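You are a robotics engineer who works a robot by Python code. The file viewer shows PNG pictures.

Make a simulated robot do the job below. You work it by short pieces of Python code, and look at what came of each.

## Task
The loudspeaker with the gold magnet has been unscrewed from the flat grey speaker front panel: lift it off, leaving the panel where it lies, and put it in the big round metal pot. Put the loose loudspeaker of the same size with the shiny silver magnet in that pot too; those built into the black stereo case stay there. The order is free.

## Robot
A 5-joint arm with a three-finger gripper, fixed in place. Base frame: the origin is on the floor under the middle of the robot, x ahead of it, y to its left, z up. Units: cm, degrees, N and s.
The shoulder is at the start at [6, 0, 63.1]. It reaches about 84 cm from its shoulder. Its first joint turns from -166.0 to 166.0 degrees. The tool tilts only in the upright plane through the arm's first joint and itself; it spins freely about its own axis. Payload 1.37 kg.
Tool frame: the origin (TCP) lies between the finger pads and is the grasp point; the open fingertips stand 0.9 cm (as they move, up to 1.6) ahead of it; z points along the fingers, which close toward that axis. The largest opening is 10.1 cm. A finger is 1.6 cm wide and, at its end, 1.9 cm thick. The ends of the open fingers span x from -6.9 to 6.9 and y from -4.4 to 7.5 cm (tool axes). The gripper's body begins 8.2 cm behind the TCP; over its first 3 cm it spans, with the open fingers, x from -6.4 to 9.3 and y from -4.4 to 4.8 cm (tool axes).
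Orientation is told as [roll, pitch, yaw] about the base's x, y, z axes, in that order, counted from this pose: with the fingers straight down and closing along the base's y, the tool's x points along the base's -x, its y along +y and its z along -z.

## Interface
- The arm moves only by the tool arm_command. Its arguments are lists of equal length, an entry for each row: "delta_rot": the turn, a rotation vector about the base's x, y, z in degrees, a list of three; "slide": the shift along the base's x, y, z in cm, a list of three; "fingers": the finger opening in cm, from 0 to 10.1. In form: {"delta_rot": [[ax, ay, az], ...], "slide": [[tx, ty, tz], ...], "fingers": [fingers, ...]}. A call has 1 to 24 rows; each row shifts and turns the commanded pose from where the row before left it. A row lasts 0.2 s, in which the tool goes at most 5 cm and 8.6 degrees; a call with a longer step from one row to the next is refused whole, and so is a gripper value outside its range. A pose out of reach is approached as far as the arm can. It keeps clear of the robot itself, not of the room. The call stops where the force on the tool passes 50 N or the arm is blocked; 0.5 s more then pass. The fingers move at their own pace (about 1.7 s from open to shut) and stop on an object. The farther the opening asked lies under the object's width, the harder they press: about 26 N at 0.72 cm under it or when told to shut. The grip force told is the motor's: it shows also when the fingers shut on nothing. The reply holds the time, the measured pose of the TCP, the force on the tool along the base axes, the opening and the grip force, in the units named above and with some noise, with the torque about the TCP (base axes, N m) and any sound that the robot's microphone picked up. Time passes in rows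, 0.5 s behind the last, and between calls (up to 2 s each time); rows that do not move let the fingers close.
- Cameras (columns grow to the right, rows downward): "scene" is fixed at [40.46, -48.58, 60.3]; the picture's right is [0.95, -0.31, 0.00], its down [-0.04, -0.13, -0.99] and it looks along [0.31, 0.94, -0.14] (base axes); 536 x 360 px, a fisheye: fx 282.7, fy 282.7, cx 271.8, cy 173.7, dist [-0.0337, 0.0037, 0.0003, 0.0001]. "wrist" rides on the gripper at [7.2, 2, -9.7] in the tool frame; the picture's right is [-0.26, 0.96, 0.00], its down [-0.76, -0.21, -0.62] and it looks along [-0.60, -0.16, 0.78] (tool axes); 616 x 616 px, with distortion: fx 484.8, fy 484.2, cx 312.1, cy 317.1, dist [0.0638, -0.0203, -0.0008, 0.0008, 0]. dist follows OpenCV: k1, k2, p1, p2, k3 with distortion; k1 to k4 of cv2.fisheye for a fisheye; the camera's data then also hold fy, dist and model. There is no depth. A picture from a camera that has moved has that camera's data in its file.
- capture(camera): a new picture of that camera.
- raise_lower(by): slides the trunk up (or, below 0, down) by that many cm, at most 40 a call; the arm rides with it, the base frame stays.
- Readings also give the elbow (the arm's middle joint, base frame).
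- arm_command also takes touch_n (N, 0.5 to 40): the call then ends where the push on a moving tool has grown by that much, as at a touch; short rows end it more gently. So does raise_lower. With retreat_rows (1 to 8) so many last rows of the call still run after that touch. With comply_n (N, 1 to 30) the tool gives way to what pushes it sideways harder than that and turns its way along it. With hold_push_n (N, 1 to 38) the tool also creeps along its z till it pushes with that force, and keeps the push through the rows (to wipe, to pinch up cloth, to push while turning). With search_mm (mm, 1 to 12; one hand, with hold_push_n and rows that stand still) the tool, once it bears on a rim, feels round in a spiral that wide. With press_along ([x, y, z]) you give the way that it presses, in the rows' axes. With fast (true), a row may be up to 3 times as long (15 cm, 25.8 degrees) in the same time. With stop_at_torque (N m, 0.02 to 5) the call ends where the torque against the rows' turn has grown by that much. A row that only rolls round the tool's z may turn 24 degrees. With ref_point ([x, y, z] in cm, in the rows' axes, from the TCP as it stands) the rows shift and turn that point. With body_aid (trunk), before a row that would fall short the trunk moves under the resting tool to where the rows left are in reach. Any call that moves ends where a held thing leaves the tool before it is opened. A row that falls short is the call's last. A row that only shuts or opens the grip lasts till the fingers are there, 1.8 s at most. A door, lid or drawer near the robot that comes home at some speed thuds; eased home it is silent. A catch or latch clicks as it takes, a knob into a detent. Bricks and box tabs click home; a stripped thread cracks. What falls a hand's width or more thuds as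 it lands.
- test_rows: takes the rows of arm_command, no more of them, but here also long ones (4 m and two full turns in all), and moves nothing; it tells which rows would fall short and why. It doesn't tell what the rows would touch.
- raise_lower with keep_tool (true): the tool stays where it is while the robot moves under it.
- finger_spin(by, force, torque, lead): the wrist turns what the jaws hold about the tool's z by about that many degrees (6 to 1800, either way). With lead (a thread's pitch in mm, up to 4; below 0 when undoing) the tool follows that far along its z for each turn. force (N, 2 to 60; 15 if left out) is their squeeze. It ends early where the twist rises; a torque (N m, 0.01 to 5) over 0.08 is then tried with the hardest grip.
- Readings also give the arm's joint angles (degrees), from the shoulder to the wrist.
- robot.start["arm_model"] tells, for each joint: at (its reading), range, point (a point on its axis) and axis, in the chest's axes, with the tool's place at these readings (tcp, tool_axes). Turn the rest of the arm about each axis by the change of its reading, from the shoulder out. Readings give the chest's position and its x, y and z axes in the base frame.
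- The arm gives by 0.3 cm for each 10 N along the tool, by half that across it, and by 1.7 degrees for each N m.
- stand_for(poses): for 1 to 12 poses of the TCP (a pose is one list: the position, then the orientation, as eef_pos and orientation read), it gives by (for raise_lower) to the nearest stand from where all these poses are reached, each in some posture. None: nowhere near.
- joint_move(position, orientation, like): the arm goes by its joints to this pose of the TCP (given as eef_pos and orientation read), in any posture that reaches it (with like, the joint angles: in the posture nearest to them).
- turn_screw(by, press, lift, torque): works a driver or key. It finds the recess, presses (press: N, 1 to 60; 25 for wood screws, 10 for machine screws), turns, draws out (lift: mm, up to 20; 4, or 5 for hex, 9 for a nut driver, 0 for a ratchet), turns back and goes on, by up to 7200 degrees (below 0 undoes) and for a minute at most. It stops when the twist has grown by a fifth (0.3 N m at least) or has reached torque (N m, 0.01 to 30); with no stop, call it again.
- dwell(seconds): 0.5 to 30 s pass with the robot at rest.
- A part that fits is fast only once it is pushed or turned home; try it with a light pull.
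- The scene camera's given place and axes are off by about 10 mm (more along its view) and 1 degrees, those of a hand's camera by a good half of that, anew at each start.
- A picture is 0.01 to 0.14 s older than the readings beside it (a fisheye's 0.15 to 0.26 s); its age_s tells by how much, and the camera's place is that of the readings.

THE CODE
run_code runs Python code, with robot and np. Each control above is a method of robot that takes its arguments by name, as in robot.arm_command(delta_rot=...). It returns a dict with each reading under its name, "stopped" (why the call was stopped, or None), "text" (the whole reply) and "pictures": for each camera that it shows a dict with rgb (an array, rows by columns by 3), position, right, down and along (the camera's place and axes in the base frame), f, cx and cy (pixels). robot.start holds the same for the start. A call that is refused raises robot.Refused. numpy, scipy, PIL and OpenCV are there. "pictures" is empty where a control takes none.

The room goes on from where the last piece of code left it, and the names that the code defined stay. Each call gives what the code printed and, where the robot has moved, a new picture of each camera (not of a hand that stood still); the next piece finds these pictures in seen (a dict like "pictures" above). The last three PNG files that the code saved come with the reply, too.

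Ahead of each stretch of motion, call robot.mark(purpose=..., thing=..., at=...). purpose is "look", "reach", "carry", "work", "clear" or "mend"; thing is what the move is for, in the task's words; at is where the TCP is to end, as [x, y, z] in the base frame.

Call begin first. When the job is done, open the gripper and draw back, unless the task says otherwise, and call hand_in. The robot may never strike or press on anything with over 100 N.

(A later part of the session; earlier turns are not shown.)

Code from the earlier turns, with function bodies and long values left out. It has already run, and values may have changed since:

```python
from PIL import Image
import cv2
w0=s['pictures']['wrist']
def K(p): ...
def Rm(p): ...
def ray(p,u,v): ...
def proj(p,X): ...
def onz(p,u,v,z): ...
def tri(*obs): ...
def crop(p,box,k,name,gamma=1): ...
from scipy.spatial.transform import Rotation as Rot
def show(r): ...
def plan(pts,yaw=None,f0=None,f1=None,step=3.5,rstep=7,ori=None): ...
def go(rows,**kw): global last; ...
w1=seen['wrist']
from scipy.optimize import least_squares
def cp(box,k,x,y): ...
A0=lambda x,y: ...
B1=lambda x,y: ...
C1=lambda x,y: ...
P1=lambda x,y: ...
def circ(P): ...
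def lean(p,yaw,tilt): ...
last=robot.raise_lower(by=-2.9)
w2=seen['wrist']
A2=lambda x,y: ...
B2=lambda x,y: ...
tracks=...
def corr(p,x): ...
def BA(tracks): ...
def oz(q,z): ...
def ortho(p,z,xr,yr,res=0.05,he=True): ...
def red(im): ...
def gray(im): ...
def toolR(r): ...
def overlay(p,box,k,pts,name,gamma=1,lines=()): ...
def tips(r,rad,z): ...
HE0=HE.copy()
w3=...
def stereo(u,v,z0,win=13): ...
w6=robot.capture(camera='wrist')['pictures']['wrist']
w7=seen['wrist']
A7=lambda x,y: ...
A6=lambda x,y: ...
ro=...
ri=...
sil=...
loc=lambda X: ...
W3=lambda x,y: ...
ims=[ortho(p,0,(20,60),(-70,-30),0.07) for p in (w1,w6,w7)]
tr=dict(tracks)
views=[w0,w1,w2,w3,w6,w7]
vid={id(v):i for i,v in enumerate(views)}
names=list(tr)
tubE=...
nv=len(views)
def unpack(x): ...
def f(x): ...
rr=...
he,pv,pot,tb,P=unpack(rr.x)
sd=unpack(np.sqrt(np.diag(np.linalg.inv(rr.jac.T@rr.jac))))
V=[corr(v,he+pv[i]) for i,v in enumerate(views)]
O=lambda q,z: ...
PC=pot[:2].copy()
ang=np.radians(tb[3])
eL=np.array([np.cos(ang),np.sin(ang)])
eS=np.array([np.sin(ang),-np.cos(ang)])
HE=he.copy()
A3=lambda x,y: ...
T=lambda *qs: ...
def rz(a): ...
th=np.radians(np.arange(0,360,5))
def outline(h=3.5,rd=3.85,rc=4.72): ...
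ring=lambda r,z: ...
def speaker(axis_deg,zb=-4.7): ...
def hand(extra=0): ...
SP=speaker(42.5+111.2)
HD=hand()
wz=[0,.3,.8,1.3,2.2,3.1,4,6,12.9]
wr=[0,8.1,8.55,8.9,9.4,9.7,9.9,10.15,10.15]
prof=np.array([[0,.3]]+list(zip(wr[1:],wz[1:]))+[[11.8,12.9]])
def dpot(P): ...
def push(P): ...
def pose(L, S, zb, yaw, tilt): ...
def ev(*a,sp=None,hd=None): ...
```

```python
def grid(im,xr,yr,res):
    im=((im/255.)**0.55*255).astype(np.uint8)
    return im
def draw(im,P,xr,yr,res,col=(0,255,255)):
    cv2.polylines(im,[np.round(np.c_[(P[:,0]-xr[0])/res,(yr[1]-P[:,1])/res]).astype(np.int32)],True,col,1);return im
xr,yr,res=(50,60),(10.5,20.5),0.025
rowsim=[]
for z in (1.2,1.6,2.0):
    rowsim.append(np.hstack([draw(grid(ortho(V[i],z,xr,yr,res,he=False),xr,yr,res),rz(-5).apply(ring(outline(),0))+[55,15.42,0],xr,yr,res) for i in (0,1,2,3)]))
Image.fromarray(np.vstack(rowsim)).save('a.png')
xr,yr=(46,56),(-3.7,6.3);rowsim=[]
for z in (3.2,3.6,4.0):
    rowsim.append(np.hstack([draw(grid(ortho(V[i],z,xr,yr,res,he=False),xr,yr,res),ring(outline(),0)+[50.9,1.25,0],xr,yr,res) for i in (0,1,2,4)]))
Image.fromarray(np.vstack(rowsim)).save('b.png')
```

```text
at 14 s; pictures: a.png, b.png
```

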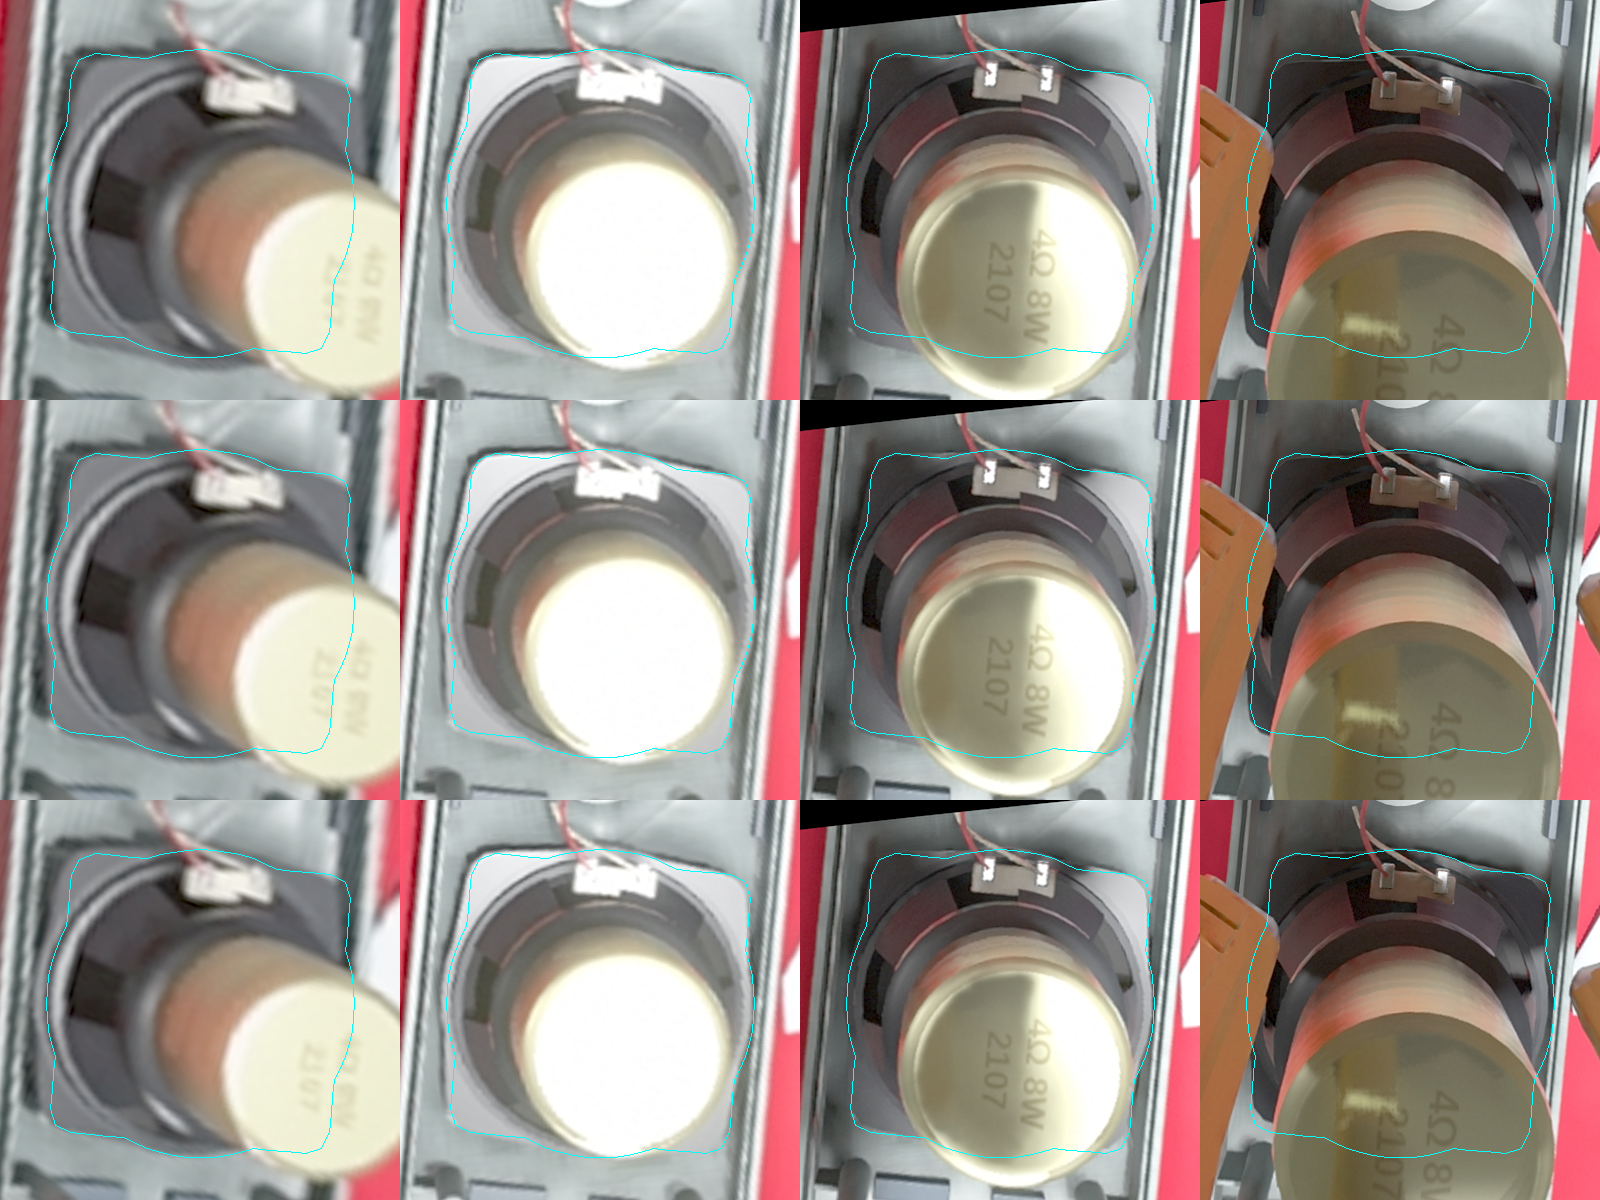

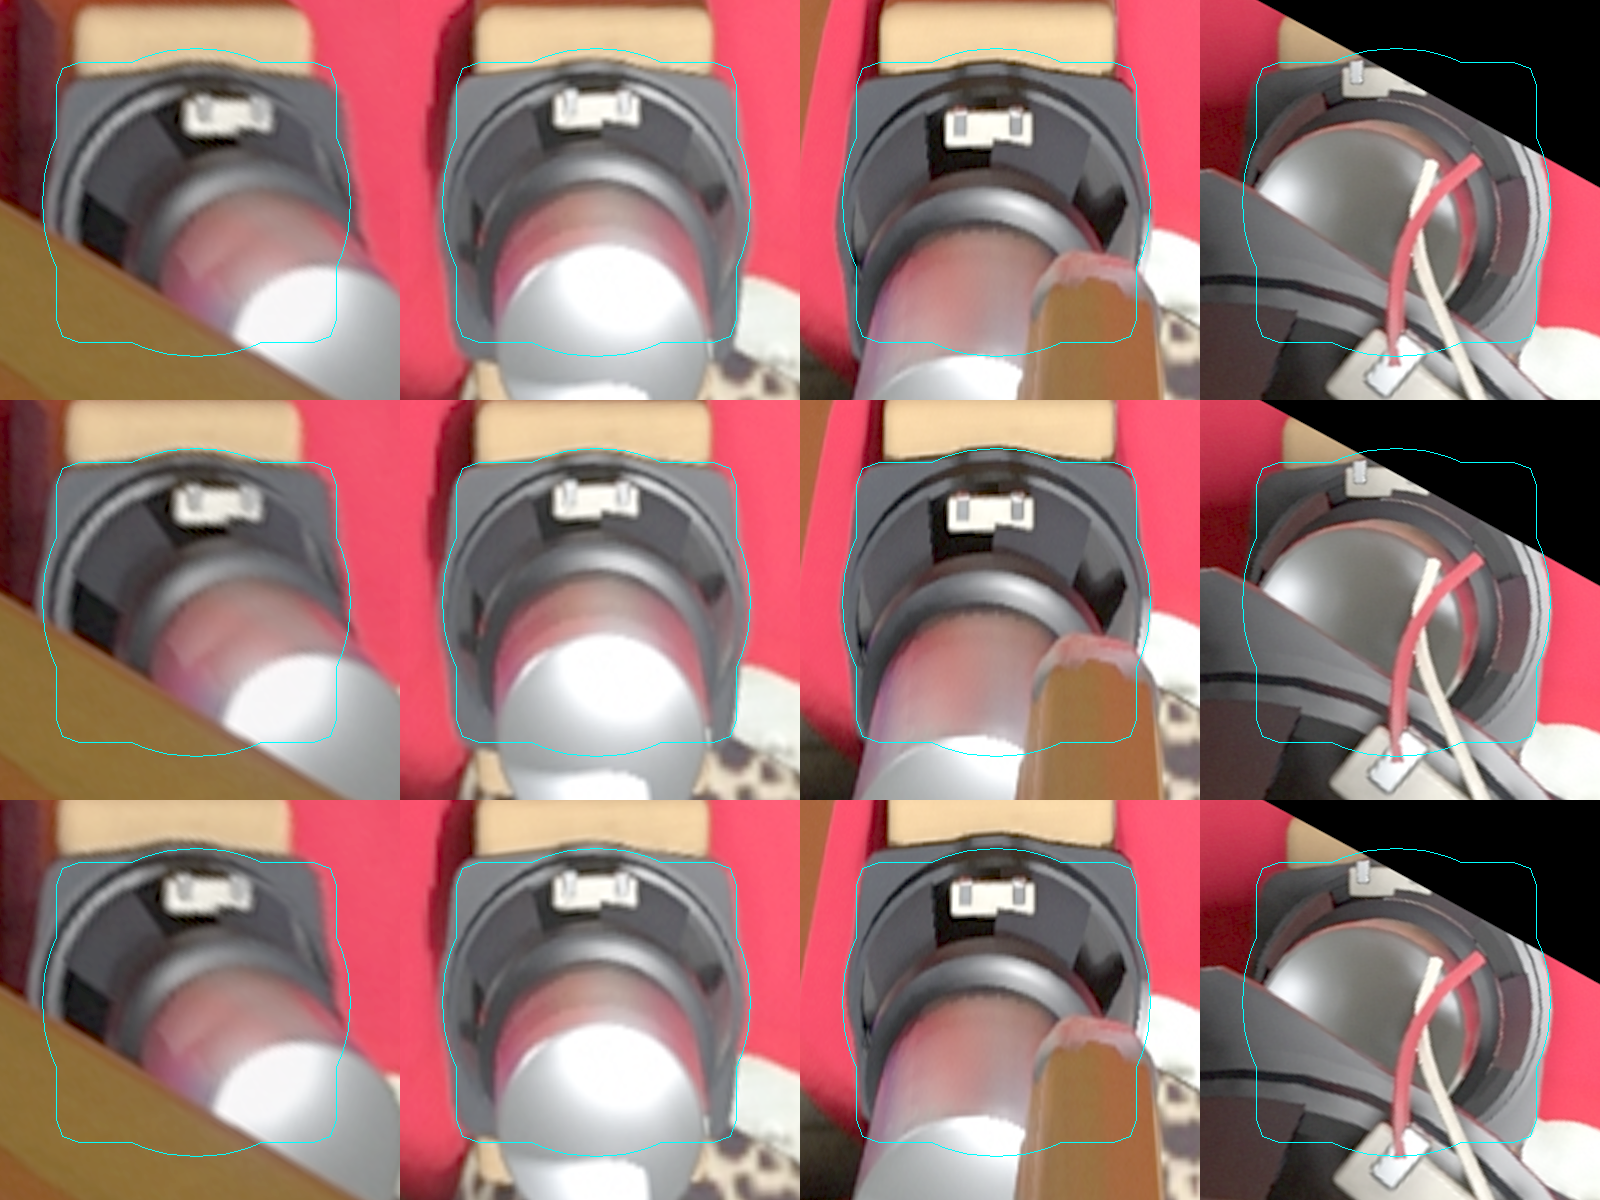

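```python
ZB=4.2
def speaker(axis_deg,zb=-ZB):
    return rz(axis_deg).apply(np.vstack([ring(outline(),zb+.15),ring(outline(),zb+.45),ring(3.7,zb),ring(3.5,zb+.8),ring(2.85,zb+2.1),ring(2.3,zb+3.5),ring(2.3,zb+5.0)]))
SP=speaker(42.0+111.2)
def pose(L,S,zb,yaw,tilt):
    c=np.r_[PC+L*eL+S*eS,zb];R=lean(c,yaw,tilt);return c+R.apply([0,0,ZB]),R
def ftip(*a):
    p,R=pose(*a);h=R.apply(HD[:84])+p;h=h[[0,1,28,29,56,57]];S=(h[:,:2]-PC)@eS;i=S.argmin();return round(S[i],1),round(h[i,2],1)
for yaw in (-112,-120,-128,-136):
    print('yaw',yaw)
    for tilt in (42,38,34,28,20,10,0):
        best=None
        for L in (-1,0,1,2):
            for S in np.arange(8,4,-.1):
                p,R=pose(L,S,11,yaw,tilt);zb=11-((R.apply(SP)+p)[:,2].min()-8.9)
                e=ev(L,S,zb,yaw,tilt)
                if min(e[:2])>=0.35:
                    if best is None or e[2]<best[0]: best=(e[2],L,round(S,1),round(zb,2),e.tolist(),ftip(L,S,zb,yaw,tilt))
                    break
        print('  ',tilt,[float(x) for x in best[1:4]],best[4],[float(x) for x in best[5]])
p,R=pose(2,8.3,12.6,-126,38);print(p)
R0=Rot.from_euler('xyz',last['orientation'],degrees=True)
print(robot.test_rows(delta_rot=[(R*R0.inv()).as_rotvec(degrees=True).tolist()],slide=[(p-last['eef_pos']).tolist()],fingers=[3.1])['text'])
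```

```text
yaw -112
   42 [2.0, 6.7, 11.74] [0.43, 3.54, 0.11, -9.0, 8.9] [1.8, 11.8]
   38 [2.0, 6.6, 11.5] [0.41, 3.57, 0.32, -9.0, 8.9] [1.7, 11.8]
   34 [2.0, 6.5, 11.25] [0.37, 3.21, 0.52, -9.0, 8.9] [1.6, 11.9]
   28 [1.0, 6.1, 10.83] [0.39, 2.72, 1.04, -9.0, 8.9] [1.3, 11.8]
   20 [0.0, 5.9, 10.25] [0.41, 1.82, 1.36, -9.0, 8.9] [1.3, 11.8]
   10 [0.0, 5.8, 9.54] [0.41, 0.74, 1.26, -9.0, 8.9] [1.5, 11.7]
   0 [0.0, 5.6, 8.9] [0.56, 0.39, 1.37, -9.0, 8.9] [1.7, 11.6]
yaw -120
   42 [2.0, 6.9, 11.87] [0.43, 3.78, -0.1, -9.0, 8.9] [2.2, 12.2]
   38 [2.0, 6.9, 11.62] [0.37, 3.56, 0.02, -9.0, 8.9] [2.2, 12.2]
   34 [1.0, 6.6, 11.34] [0.41, 3.25, 0.41, -9.0, 8.9] [1.9, 12.2]
   28 [0.0, 6.2, 10.91] [0.44, 2.69, 0.94, -9.0, 8.9] [1.6, 12.1]
   20 [0.0, 5.9, 10.32] [0.42, 1.78, 1.37, -9.0, 8.9] [1.5, 12.0]
   10 [-1.0, 5.7, 9.54] [0.36, 0.75, 1.37, -9.0, 8.9] [1.6, 11.7]
   0 [-1.0, 5.5, 8.9] [0.51, 0.43, 1.47, -9.0, 8.9] [1.8, 11.6]
yaw -128
   42 [2.0, 7.2, 11.94] [0.43, 3.82, -0.42, -9.0, 8.9] [2.7, 12.6]
   38 [2.0, 7.0, 11.68] [0.35, 3.46, -0.08, -9.0, 8.9] [2.5, 12.6]
   34 [0.0, 6.6, 11.4] [0.37, 3.19, 0.4, -9.0, 8.9] [2.2, 12.5]
   28 [0.0, 6.3, 10.97] [0.35, 2.58, 0.84, -9.0, 8.9] [2.0, 12.4]
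   20 [-1.0, 5.9, 10.36] [0.37, 1.67, 1.37, -9.0, 8.9] [1.8, 12.2]
   10 [-1.0, 5.7, 9.57] [0.35, 0.64, 1.48, -9.0, 8.9] [1.9, 11.9]
   0 [-1.0, 5.4, 8.9] [0.56, 0.44, 1.78, -9.0, 8.9] [2.0, 11.6]
yaw -136
   42 [2.0, 7.3, 11.94] [0.36, 3.62, -0.44, -9.0, 8.9] [3.0, 13.0]
   38 [2.0, 7.0, 11.68] [0.35, 3.31, -0.0, -9.0, 8.9] [2.8, 12.9]
   34 [0.0, 6.6, 11.41] [0.37, 3.04, 0.51, -9.0, 8.9] [2.5, 12.8]
   28 [-1.0, 6.1, 10.98] [0.42, 2.48, 1.16, -9.0, 8.9] [2.1, 12.6]
   20 [-1.0, 5.7, 10.37] [0.36, 1.68, 1.59, -9.0, 8.9] [2.0, 12.4]
   10 [-1.0, 5.4, 9.57] [0.43, 0.88, 2.01, -9.0, 8.9] [2.0, 12.0]
   0 [-1.0, 5.3, 8.9] [0.44, 0.49, 2.12, -9.0, 8.9] [2.3, 11.6]
[ 50.41486397 -20.93201856  15.90964517]
every row is in reach
at 14 s; pictures: scene, wrist
```

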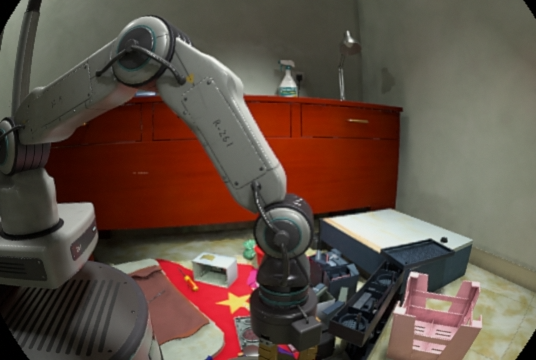

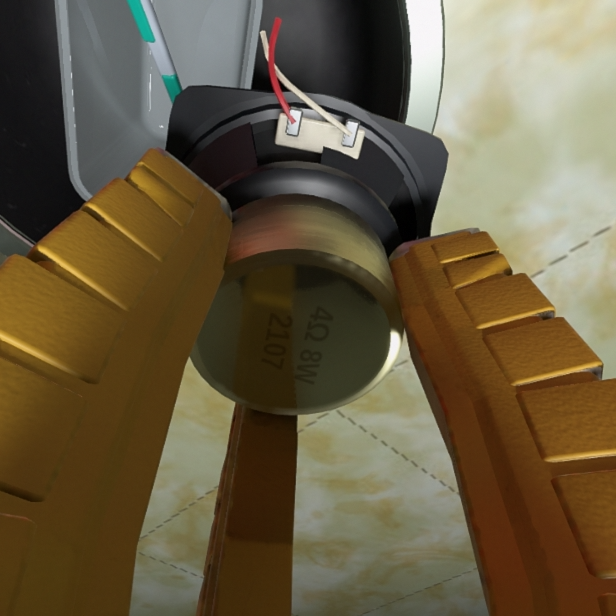

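```python
def rows_from(poses,fing):
    p0=np.array(last['eef_pos'],float);R0=Rot.from_euler('xyz',last['orientation'],degrees=True)
    d=dict(delta_rot=[],slide=[],fingers=[])
    fs=np.broadcast_to(fing,(len(poses),))
    for (p,R),f_ in zip(poses,fs):
        d['delta_rot'].append((R*R0.inv()).as_rotvec(degrees=True).tolist());d['slide'].append((p-p0).tolist());d['fingers'].append(float(f_));p0,R0=p,R
    return d
def ease(n):
    w=np.array([min(1,(i+1)/2.5,(n-i)/2.5) for i in range(n)]);return np.cumsum(w)/w.sum()
a=np.array([0.37,6.22,21.87,-111.2,0]);b=np.array([1.3,7.6,13.3,-126,36])
W=[a+(b-a)*t for t in ease(10)]
E=np.array([ev(*w) for w in W]);print(E)
rows=rows_from([pose(*w) for w in W],3.1)
t=robot.test_rows(**rows)['text'];print(t)
if 'every row' in t and E[:,:2].min()>0.7:
    robot.mark(purpose='carry',thing='loudspeaker with the gold magnet',at=pose(*b)[0].round(1).tolist())
    go(rows)
```

```text
[[ 8.65 11.38 -9.   -9.   21.35]
 [ 7.91 10.61 -9.   -9.   20.31]
 [ 6.92  9.52 -9.   -9.   19.02]
 [ 5.89  8.42 -9.   -9.   17.68]
 [ 4.85  7.32 -9.   -9.   16.32]
 [ 3.83  6.23 -9.   -9.   14.96]
 [ 2.83  5.19 -9.   -9.   13.61]
 [ 1.88  4.26 -9.   -9.   12.27]
 [ 1.08  3.66 -9.   -9.   11.2 ]
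 [ 0.68  3.44 -9.   -9.   10.67]]
every row is in reach
at 14 s; pictures: scene, wrist
```

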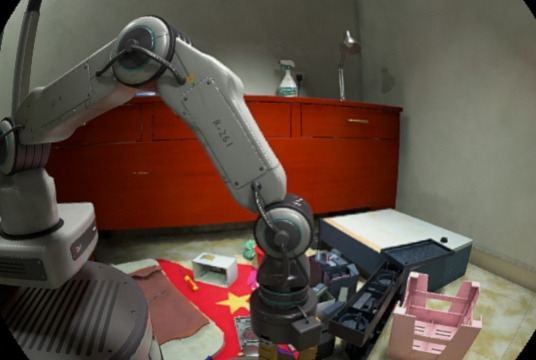

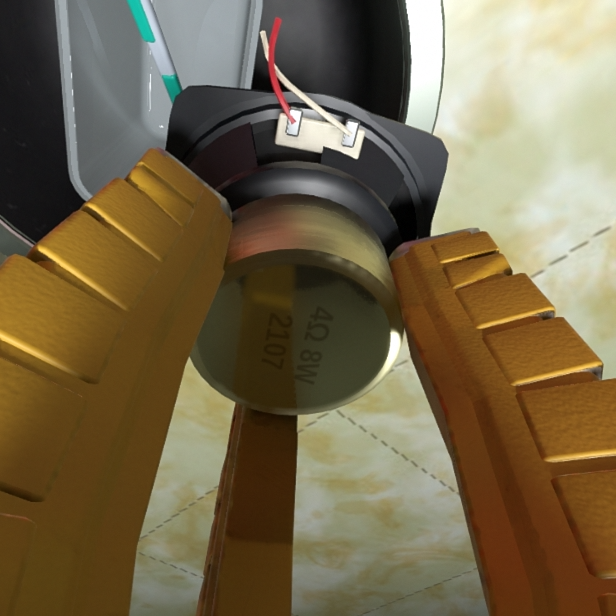

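```python
b=np.array([1.3,7.55,13.6,-126,36])
W=[a+(b-a)*t for t in ease(11)]
print(ev(*b),pose(*b)[0],pose(*b)[1].as_euler('xyz',degrees=True))
rows=rows_from([pose(*w) for w in W],3.1)
robot.mark(purpose='carry',thing='loudspeaker with the gold magnet',at=pose(*b)[0].round(1).tolist())
go(rows)
def rrect(c,hl,hs,r,z,el=None):
    el=eL if el is None else el;es=np.array([el[1],-el[0]]);P=[]
    for k,(sl,ss) in enumerate([(1,1),(-1,1),(-1,-1),(1,-1)]):
        for t in np.radians(np.linspace(90*k,90*k+90,8)): P.append(np.r_[c+el*(sl*(hl-r)+r*np.cos(t))+es*(ss*(hs-r)+r*np.sin(t)),z])
    P=np.array(P+[P[0]]);return np.vstack([np.linspace(p,q,6)[:-1] for p,q in zip(P[:-1],P[1:])])
def look(name='a.png',extra=()):
    p=robot.capture(camera='wrist')['pictures']['wrist'];q=corr(p,HE)
    im=np.array(Image.fromarray(((p['rgb']/255.)**0.6*255).astype(np.uint8)).resize((1232,1232),Image.BICUBIC))
    for P,col in [(ring(pot[3],pot[2])+np.r_[PC,0],(0,255,255)),(ring(10.15,12.7)+np.r_[PC,0],(0,255,255)),(rrect(tb[:2],tb[4],tb[5],1.8,tb[2]),(255,0,255))]+list(extra):
        c=(P-q['position'])@Rm(q);P=P[(c[:,2]>1)&(np.hypot(c[:,0],c[:,1])<c[:,2])]
        if len(P):
            for u,v in proj(q,P)*2+.5: cv2.circle(im,(int(u),int(v)),2,col,-1)
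    Image.fromarray(im).save(name);return p
w8=look()
```

```text
[ 0.98  3.61 -9.   -9.   10.97] [ 49.50860591 -20.848611    16.99787138] [  35.55099555    6.08321916 -124.04811594]
{'stopped': None, 'clock': 16.8, 'eef_pos': [49.55, -20.75, 17.1], 'orientation': [35.6, 5.8, -123.7], 'ft_force': [-0.6, -0.5, -2.6], 'torque': [0.02, 0.03, 0.01], 'width': 3.89, 'finger_force': 27.1, 'joint angles': [25.6, 79.9, 0.0, 106.3, 0.0, -42.2, 100.1]}
at 17 s; pictures: scene, wrist, a.png
```

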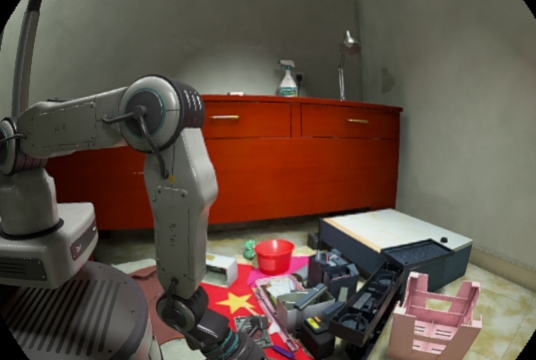

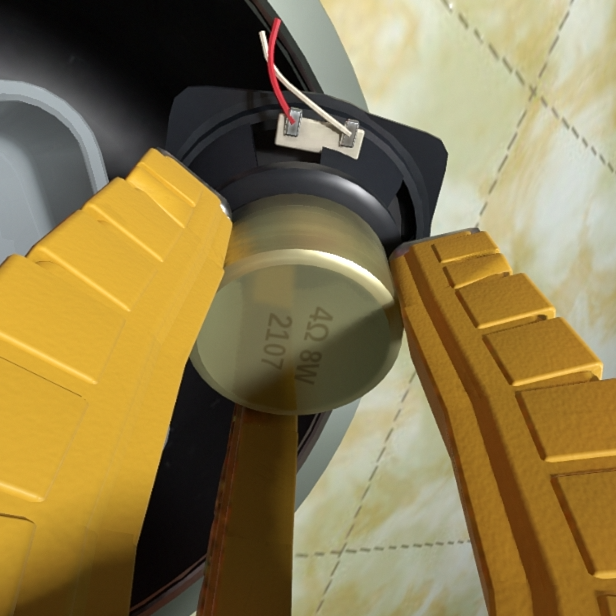

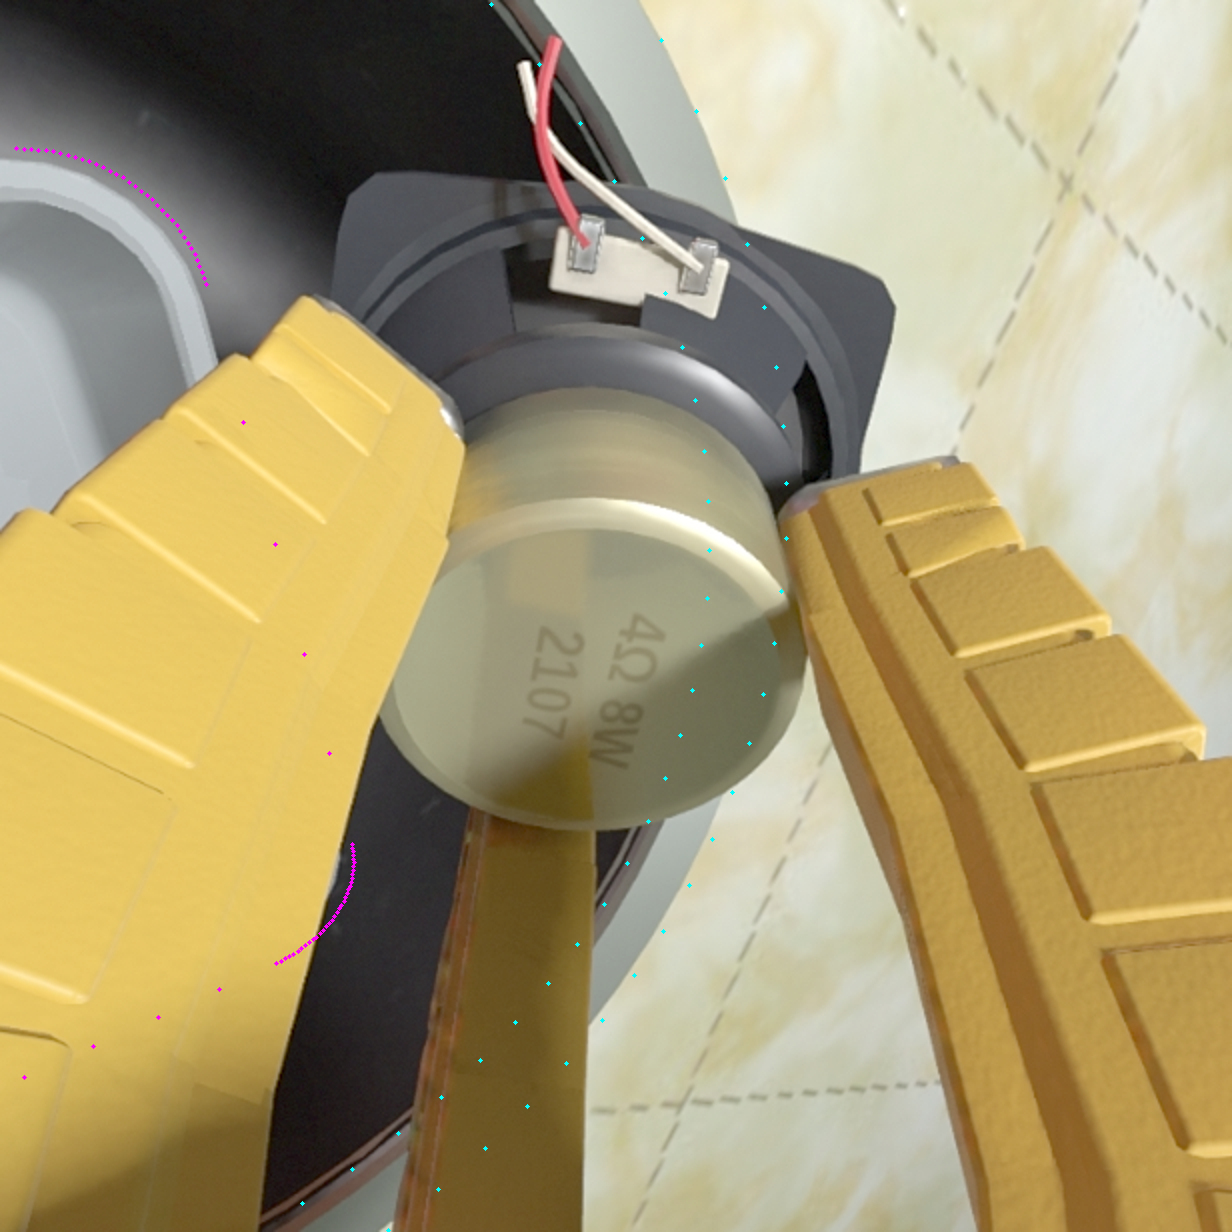

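```python
def chain(Wp,ns):
    W=[]
    for a,b,n in zip(Wp[:-1],Wp[1:],ns):
        a=np.array(a,float);b=np.array(b,float);W+=[a+(b-a)*(i+1)/n for i in range(n)]
    return W
W=chain([b,[1.0,6.8,11.7,-126,36],[0,6.2,10.9,-125,28],[-0.6,5.8,10.15,-124,18]],[3,3,3])
E=np.array([list(ev(*w))+list(ftip(*w)) for w in W]);print(E)
rows=rows_from([pose(*w) for w in W],3.1)
robot.mark(purpose='carry',thing='loudspeaker with the gold magnet',at=pose(*W[-1])[0].round(1).tolist())
print(pose(*W[-1])[0])
go(rows,touch_n=3)
w9=look()
```

```text
[[ 0.55  3.52 -9.   -9.   10.34  2.8  13.9 ]
 [ 0.29  3.55 -0.14 -9.    9.71  2.5  13.3 ]
 [ 0.46  3.53  0.14 -9.    9.07  2.3  12.6 ]
 [ 0.42  3.23  0.43 -9.    8.99  2.1  12.5 ]
 [ 0.43  2.92  0.68 -9.    8.92  1.9  12.4 ]
 [ 0.39  2.61  0.94 -9.    8.85  1.8  12.2 ]
 [ 0.33  2.24  1.13 -9.    8.85  1.7  12.1 ]
 [ 0.4   1.86  1.32 -9.    8.85  1.7  12.1 ]
 [ 0.48  1.5   1.48 -9.    8.86  1.6  12.  ]]
[ 47.99550979 -21.2251194   14.14443737]
{'stopped': "stopped in row 3: the force on the tool changed by as much as was asked; the commanded pose now lies on the row's line, as far along as the tool got", 'clock': 18.2, 'eef_pos': [49.18, -20.7, 15.84], 'orientation': [35.7, 6.3, -124.5], 'ft_force': [0.1, 0.1, -2.0], 'torque': [0.01, 0.02, 0.0], 'width': 3.89, 'finger_force': 27.8, 'joint angles': [25.7, 82.2, 0.0, 105.5, 0.0, -43.9, 100.8]}
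at 18 s; pictures: scene, wrist, a.png
```

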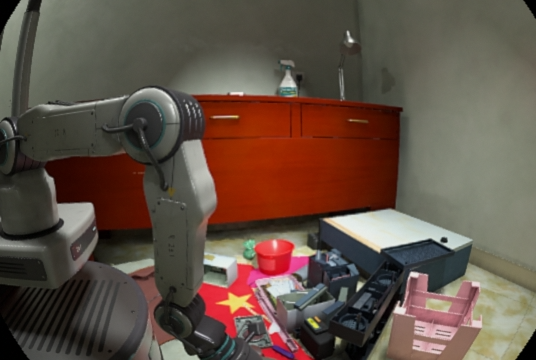

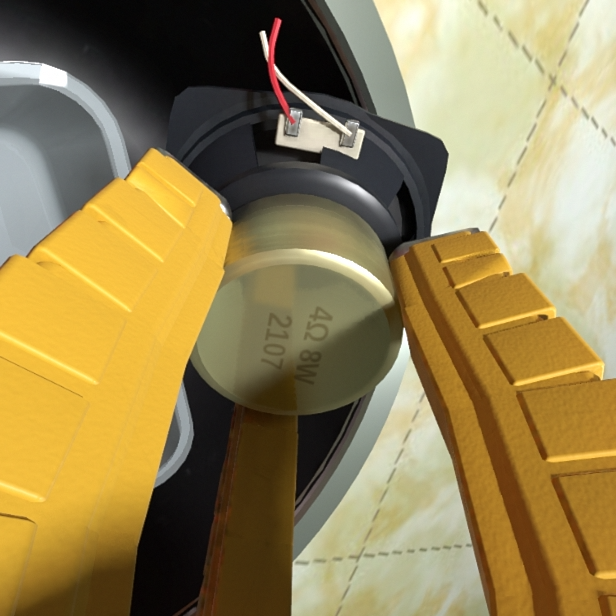

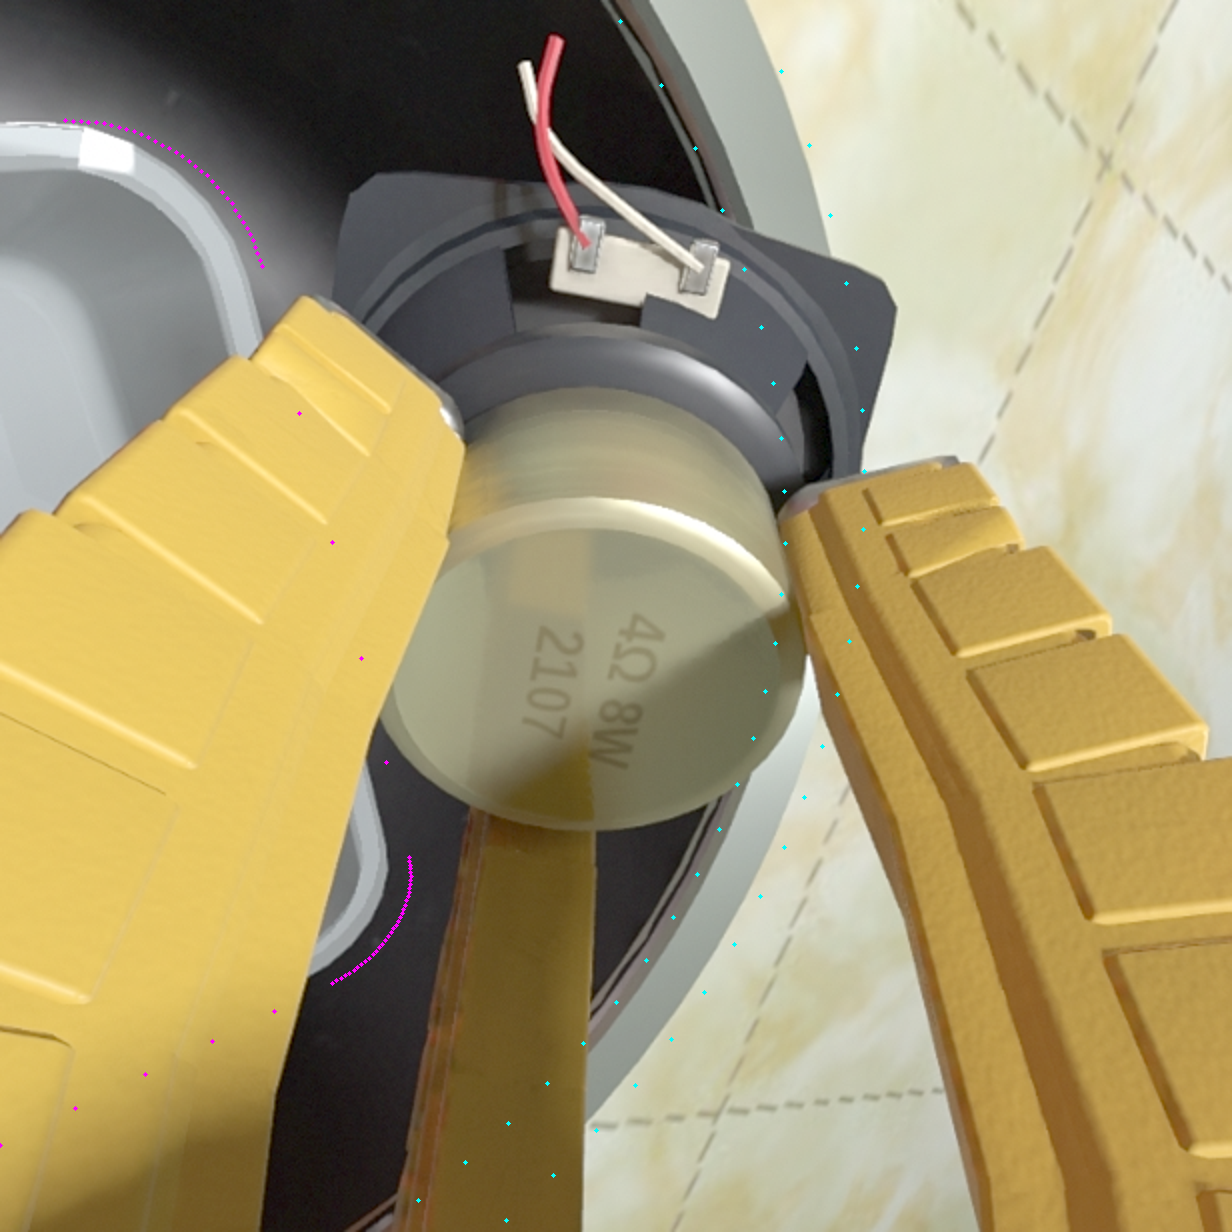

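```python
def state(r):
    R=Rot.from_euler('xyz',r['orientation'],degrees=True);c=np.array(r['eef_pos'])-R.apply([0,0,ZB])
    az=np.arctan2(c[1],c[0]-6.02);u=R.apply([0,0,-1]);t=np.degrees(np.arctan2(u[0]*np.cos(az)+u[1]*np.sin(az),-u[2]))
    y=(lean(c,0,t).inv()*R).as_euler('xyz',degrees=True)[2]
    return np.r_[loc(c),c[2],y,t].round(2)
st=state(last);print(st,ev(*st));print(last['text'])
def avgcap(n=8):
    ps=[robot.capture(camera='wrist')['pictures']['wrist'] for _ in range(n)]
    p=dict(ps[0])
    for k in ('position','right','down','along'): p[k]=np.mean([q[k] for q in ps],0)
    p['rgb']=np.mean([q['rgb'] for q in ps],0).astype(np.uint8)
    return p,np.std([q['position'] for q in ps],0)
w9,sd_=avgcap();print(sd_)
xr,yr,res=(38,62),(-32,-8),0.035
out=[]
for z in (9.94,12.87):
    i8=grid(ortho(w8,z,xr,yr,res),xr,yr,res);i9=grid(ortho(w9,z,xr,yr,res),xr,yr,res)
    im=i8//2+i9//2
    draw(im,rrect(tb[:2],tb[4],tb[5],1.8,z) if z<11 else ring(pot[3],z)+np.r_[PC,0],xr,yr,res)
    out.append(im)
Image.fromarray(np.hstack(out)).save('a.png')
xr,yr,res=(50,100),(-70,-20),0.07
Image.fromarray(ortho(w8,0,xr,yr,res)//2+ortho(w9,0,xr,yr,res)//2).save('b.png')
```

```text
[   1.14    7.24   12.45 -126.49   36.18] [ 0.19  3.45 -0.4  -9.    9.81]
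clock: 18.2
eef_pos: [49.18, -20.7, 15.84]
orientation: [35.7, 6.3, -124.5]
ft_force: [0.1, 0.1, -2.0]
torque: [0.01, 0.02, 0.0]
width: 3.89
finger_force: 27.8
joint angles: [25.7, 82.2, 0.0, 105.5, 0.0, -43.9, 100.8]
elbow: [36.84, -15.07, 61.46]
joints allow a turn about the tool's z of: [70.0, -270.0]
trunk travel left (down, up): [-0.1, 58.9]
chest position: [-0.04, 0.06, 60.11]
chest axes: [[1.0, 0.0, -0.0002], [0.0, 1.0, -0.0001], [0.0002, 0.0001, 1.0]]
stopped in row 3: the force on the tool changed by as much as was asked; the commanded pose now lies on the row's line, as far along as the tool got
[7.10542736e-15 1.77635684e-15 0.00000000e+00]
at 18 s; pictures: a.png, b.png
```

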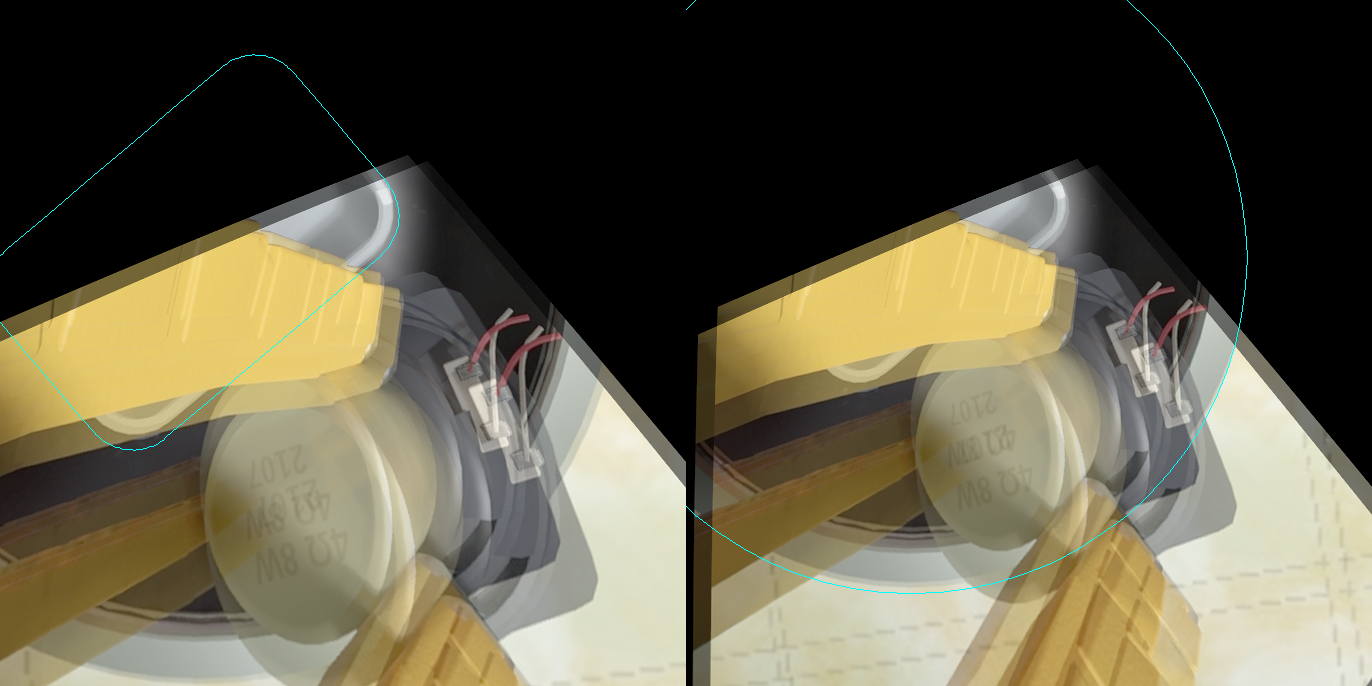

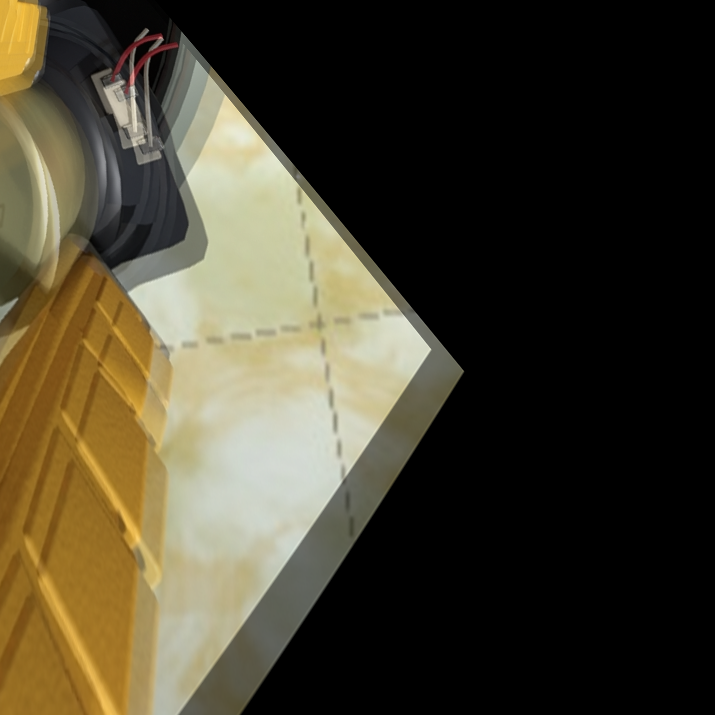

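```python
PC0=PC.copy();tb0=tb.copy()
sh=np.array([-0.1,0.3]);PC=PC0+sh;tb=tb0.copy();tb[:2]+=sh
st=state(last);print(st,ev(*st))
W=chain([st,[1.0,7.0,12.2,-126,36],[0.8,6.6,11.65,-126,35],[0,6.05,10.9,-125,28],[-0.6,5.7,10.15,-124,18]],[1,1,3,3])
E=np.array([list(ev(*w))+list(ftip(*w)) for w in W]);print(E)
rows=rows_from([pose(*w) for w in W],3.1)
robot.mark(purpose='carry',thing='loudspeaker with the gold magnet',at=pose(*W[-1])[0].round(1).tolist())
go(rows,touch_n=4);print(state(last))
w10=look()
```

```text
[   1.02    7.53   12.45 -126.49   36.18] [ 0.03  3.15 -0.69 -9.    9.81]
[[ 2.70e-01  3.52e+00 -1.00e-02 -9.00e+00  9.57e+00  2.50e+00  1.31e+01]
 [ 5.60e-01  3.50e+00  3.70e-01 -9.00e+00  9.09e+00  2.10e+00  1.26e+01]
 [ 5.50e-01  3.23e+00  6.30e-01 -9.00e+00  9.00e+00  1.90e+00  1.25e+01]
 [ 5.70e-01  2.95e+00  8.60e-01 -9.00e+00  8.92e+00  1.80e+00  1.24e+01]
 [ 5.10e-01  2.68e+00  1.09e+00 -9.00e+00  8.85e+00  1.60e+00  1.22e+01]
 [ 4.60e-01  2.31e+00  1.27e+00 -9.00e+00  8.84e+00  1.60e+00  1.22e+01]
 [ 5.20e-01  1.93e+00  1.43e+00 -9.00e+00  8.85e+00  1.50e+00  1.21e+01]
 [ 5.80e-01  1.57e+00  1.58e+00 -9.00e+00  8.86e+00  1.50e+00  1.20e+01]]
{'stopped': None, 'clock': 20.4, 'eef_pos': [47.57, -20.91, 14.0], 'orientation': [18.0, 2.3, -123.8], 'ft_force': [-0.4, -0.4, -2.3], 'torque': [-0.01, -0.01, -0.01], 'width': 3.89, 'finger_force': 26.9, 'joint angles': [26.8, 80.4, 0.0, 95.4, 0.0, -13.9, 97.4]}
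[  -0.83    5.59   10.01 -124.16   18.14]
at 20 s; pictures: scene, wrist, a.png
```

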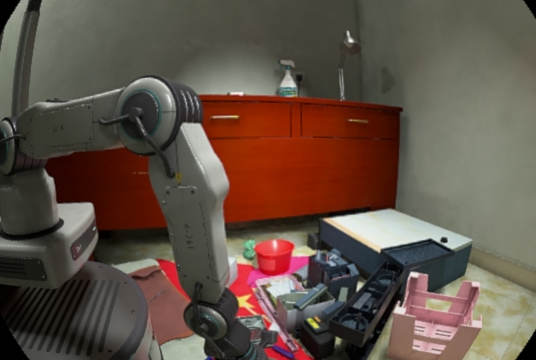

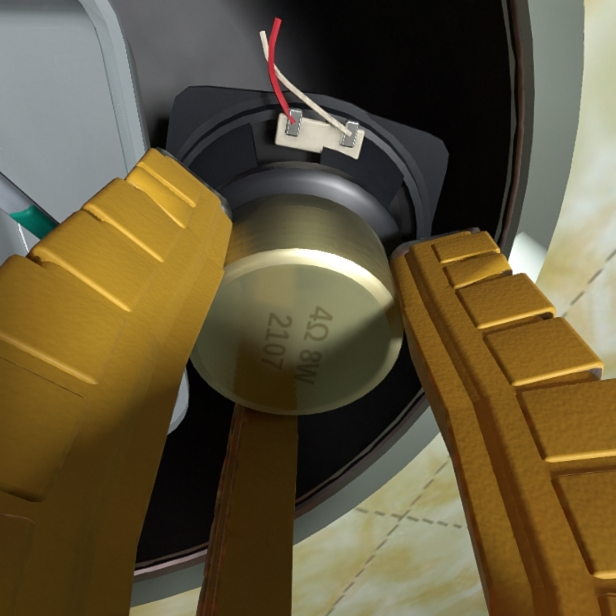

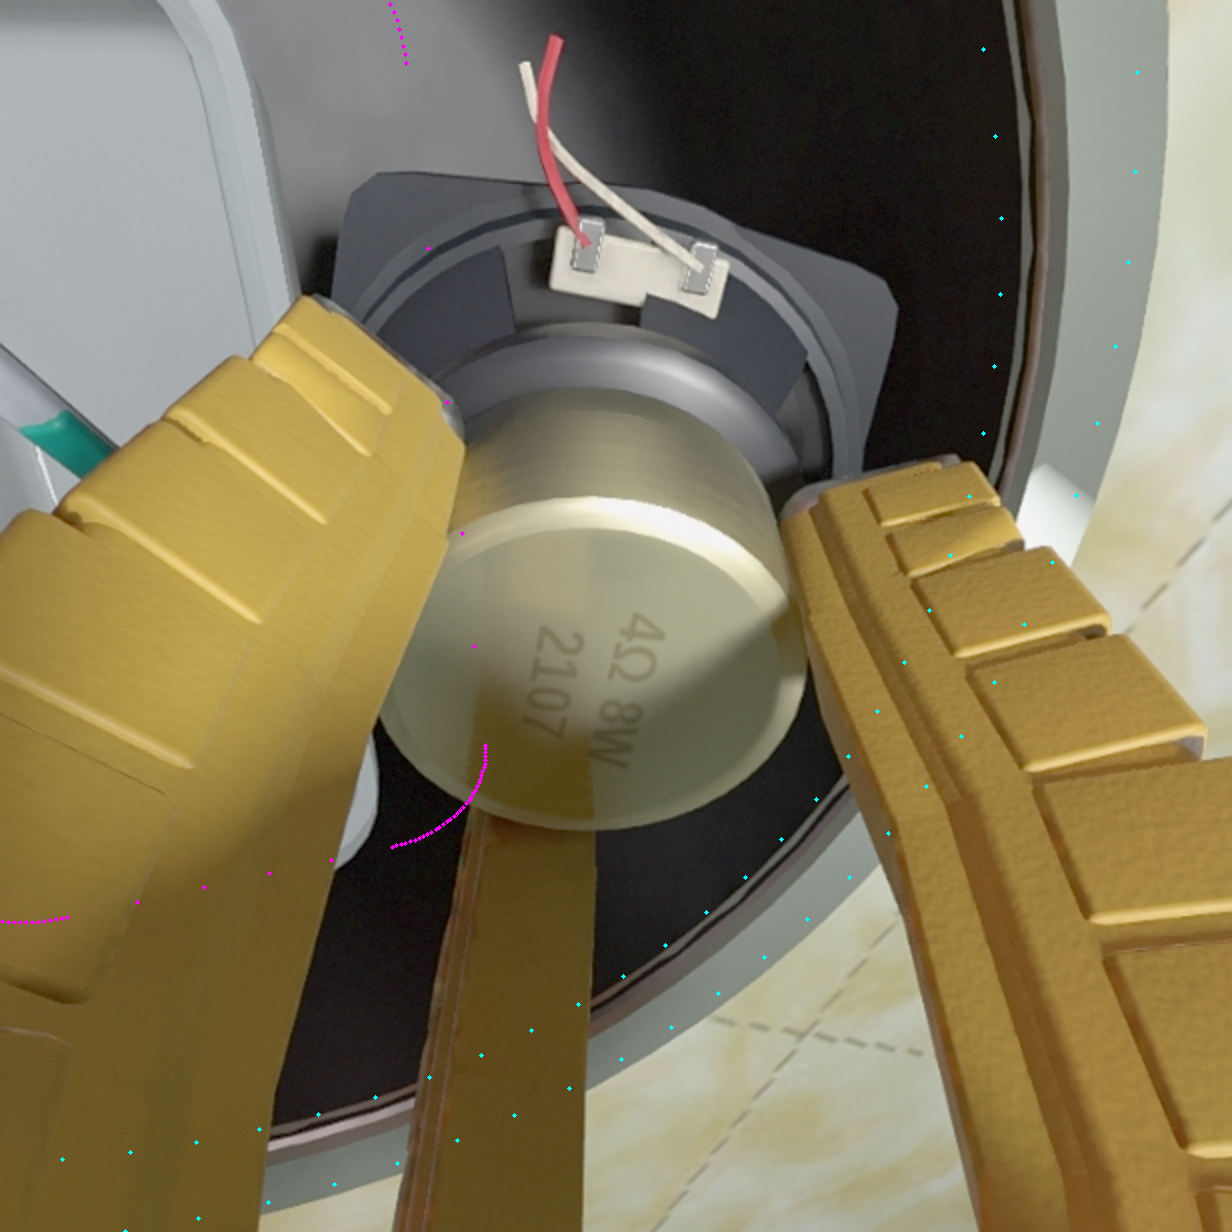

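```python
PC=PC0+sh*0.5;tb=tb0.copy();tb[:2]+=sh*0.5
st=state(last)
W=chain([st,[-1,5.55,9.3,-124,9],[-1.1,5.35,8.2,-124,0],[-1.3,5.1,6.3,-124,0],[-1.9,4.45,4.6,-125,0],[-3,4.0,3.2,-131,0],[-3,4.0,0.6,-131,0]],[2,3,3,3,4,7])
np.set_printoptions(suppress=True,linewidth=150)
E=np.array([list(w)+list(ev(*w))+list(ftip(*w)) for w in W]);print(E.round(2))
rows=rows_from([pose(*w) for w in W],3.1)
t=robot.test_rows(**rows)['text'];print(t)
if 'every row' in t:
    robot.mark(purpose='carry',thing='loudspeaker with the gold magnet',at=pose(-3,4,2,-131,0)[0].round(1).tolist())
    go(rows,touch_n=3.5);print(state(last))
    w11=look()
```

```text
[[  -0.88    5.5     9.66 -124.08   13.57    0.72    1.14    1.57   -9.      8.71    1.4    11.7 ]
 [  -1.      5.55    9.3  -124.      9.      0.6     0.79    1.5    -9.      8.72    1.7    11.6 ]
 [  -1.03    5.48    8.93 -124.      6.      0.63    0.7     1.54   -9.      8.55    1.7    11.4 ]
 [  -1.07    5.42    8.57 -124.      3.      0.67    0.62    1.6    -9.      8.37    1.8    11.1 ]
 [  -1.1     5.35    8.2  -124.      0.      0.7     0.48    1.64   -9.      8.2     1.8    10.9 ]
 [  -1.17    5.27    7.57 -124.      0.      0.74    0.52    1.68   -9.      7.57    1.7    10.3 ]
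 [  -1.23    5.18    6.93 -124.      0.      0.78    0.56    1.72    1.82    6.93    1.7     9.6 ]
 [  -1.3     5.1     6.3  -124.      0.      0.82    0.59    1.76    1.93    6.3     1.6     9.  ]
 [  -1.5     4.88    5.73 -124.33    0.      0.87    0.74    1.95    2.16    5.73    1.4     8.4 ]
 [  -1.7     4.67    5.17 -124.67    0.      0.87    0.91    2.14    1.93    5.17    1.2     7.9 ]
 [  -1.9     4.45    4.6  -125.      0.      0.85    1.06    2.33    2.6     4.6     1.      7.3 ]
 [  -2.17    4.34    4.25 -126.5     0.      0.74    1.05    2.48    2.67    4.25    0.9     7.  ]
 [  -2.45    4.22    3.9  -128.      0.      0.62    1.07    2.62    2.72    3.9     0.9     6.6 ]
 [  -2.72    4.11    3.55 -129.5     0.      0.46    1.03    2.75    2.78    3.55    0.8     6.2 ]
 [  -3.      4.      3.2  -131.      0.      0.28    1.01    2.89    2.82    3.2     0.8     5.9 ]
 [  -3.      4.      2.83 -131.      0.      0.18    0.97    2.86    2.38    2.83    0.8     5.5 ]
 [  -3.      4.      2.46 -131.      0.      0.07    0.97    2.84    2.85    2.46    0.8     5.2 ]
 [  -3.      4.      2.09 -131.      0.     -0.05    0.94    2.81    2.41    2.09    0.8     4.8 ]
 [  -3.      4.      1.71 -131.      0.     -0.22    0.93    2.79    2.87    1.71    0.8     4.4 ]
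 [  -3.      4.      1.34 -131.      0.     -0.4     0.9     2.76    2.44    1.34    0.8     4.  ]
 [  -3.      4.      0.97 -131.      0.     -0.58    0.85    2.74    2.9     0.97    0.8     3.7 ]
 [  -3.      4.      0.6  -131.      0.     -0.78    0.5     2.71    2.46    0.6     0.8     3.3 ]]
every row is in reach
{'stopped': "stopped in row 19: the force on the tool changed by as much as was asked; the commanded pose now lies on the row's line, as far along as the tool got", 'clock': 25.0, 'eef_pos': [46.36, -21.87, 6.86], 'orientation': [-0.1, 0.0, -130.7], 'ft_force': [0.4, -0.8, -2.2], 'torque': [-0.04, -0.01, -0.01], 'width': 3.89, 'finger_force': 26.8, 'joint angles': [28.5, 95.2, 0.0, 64.2, 0.0, 20.8, 102.1]}
[  -2.83    4.18    2.66 -130.7    -0.1 ]
at 25 s; pictures: scene, wrist, a.png
```

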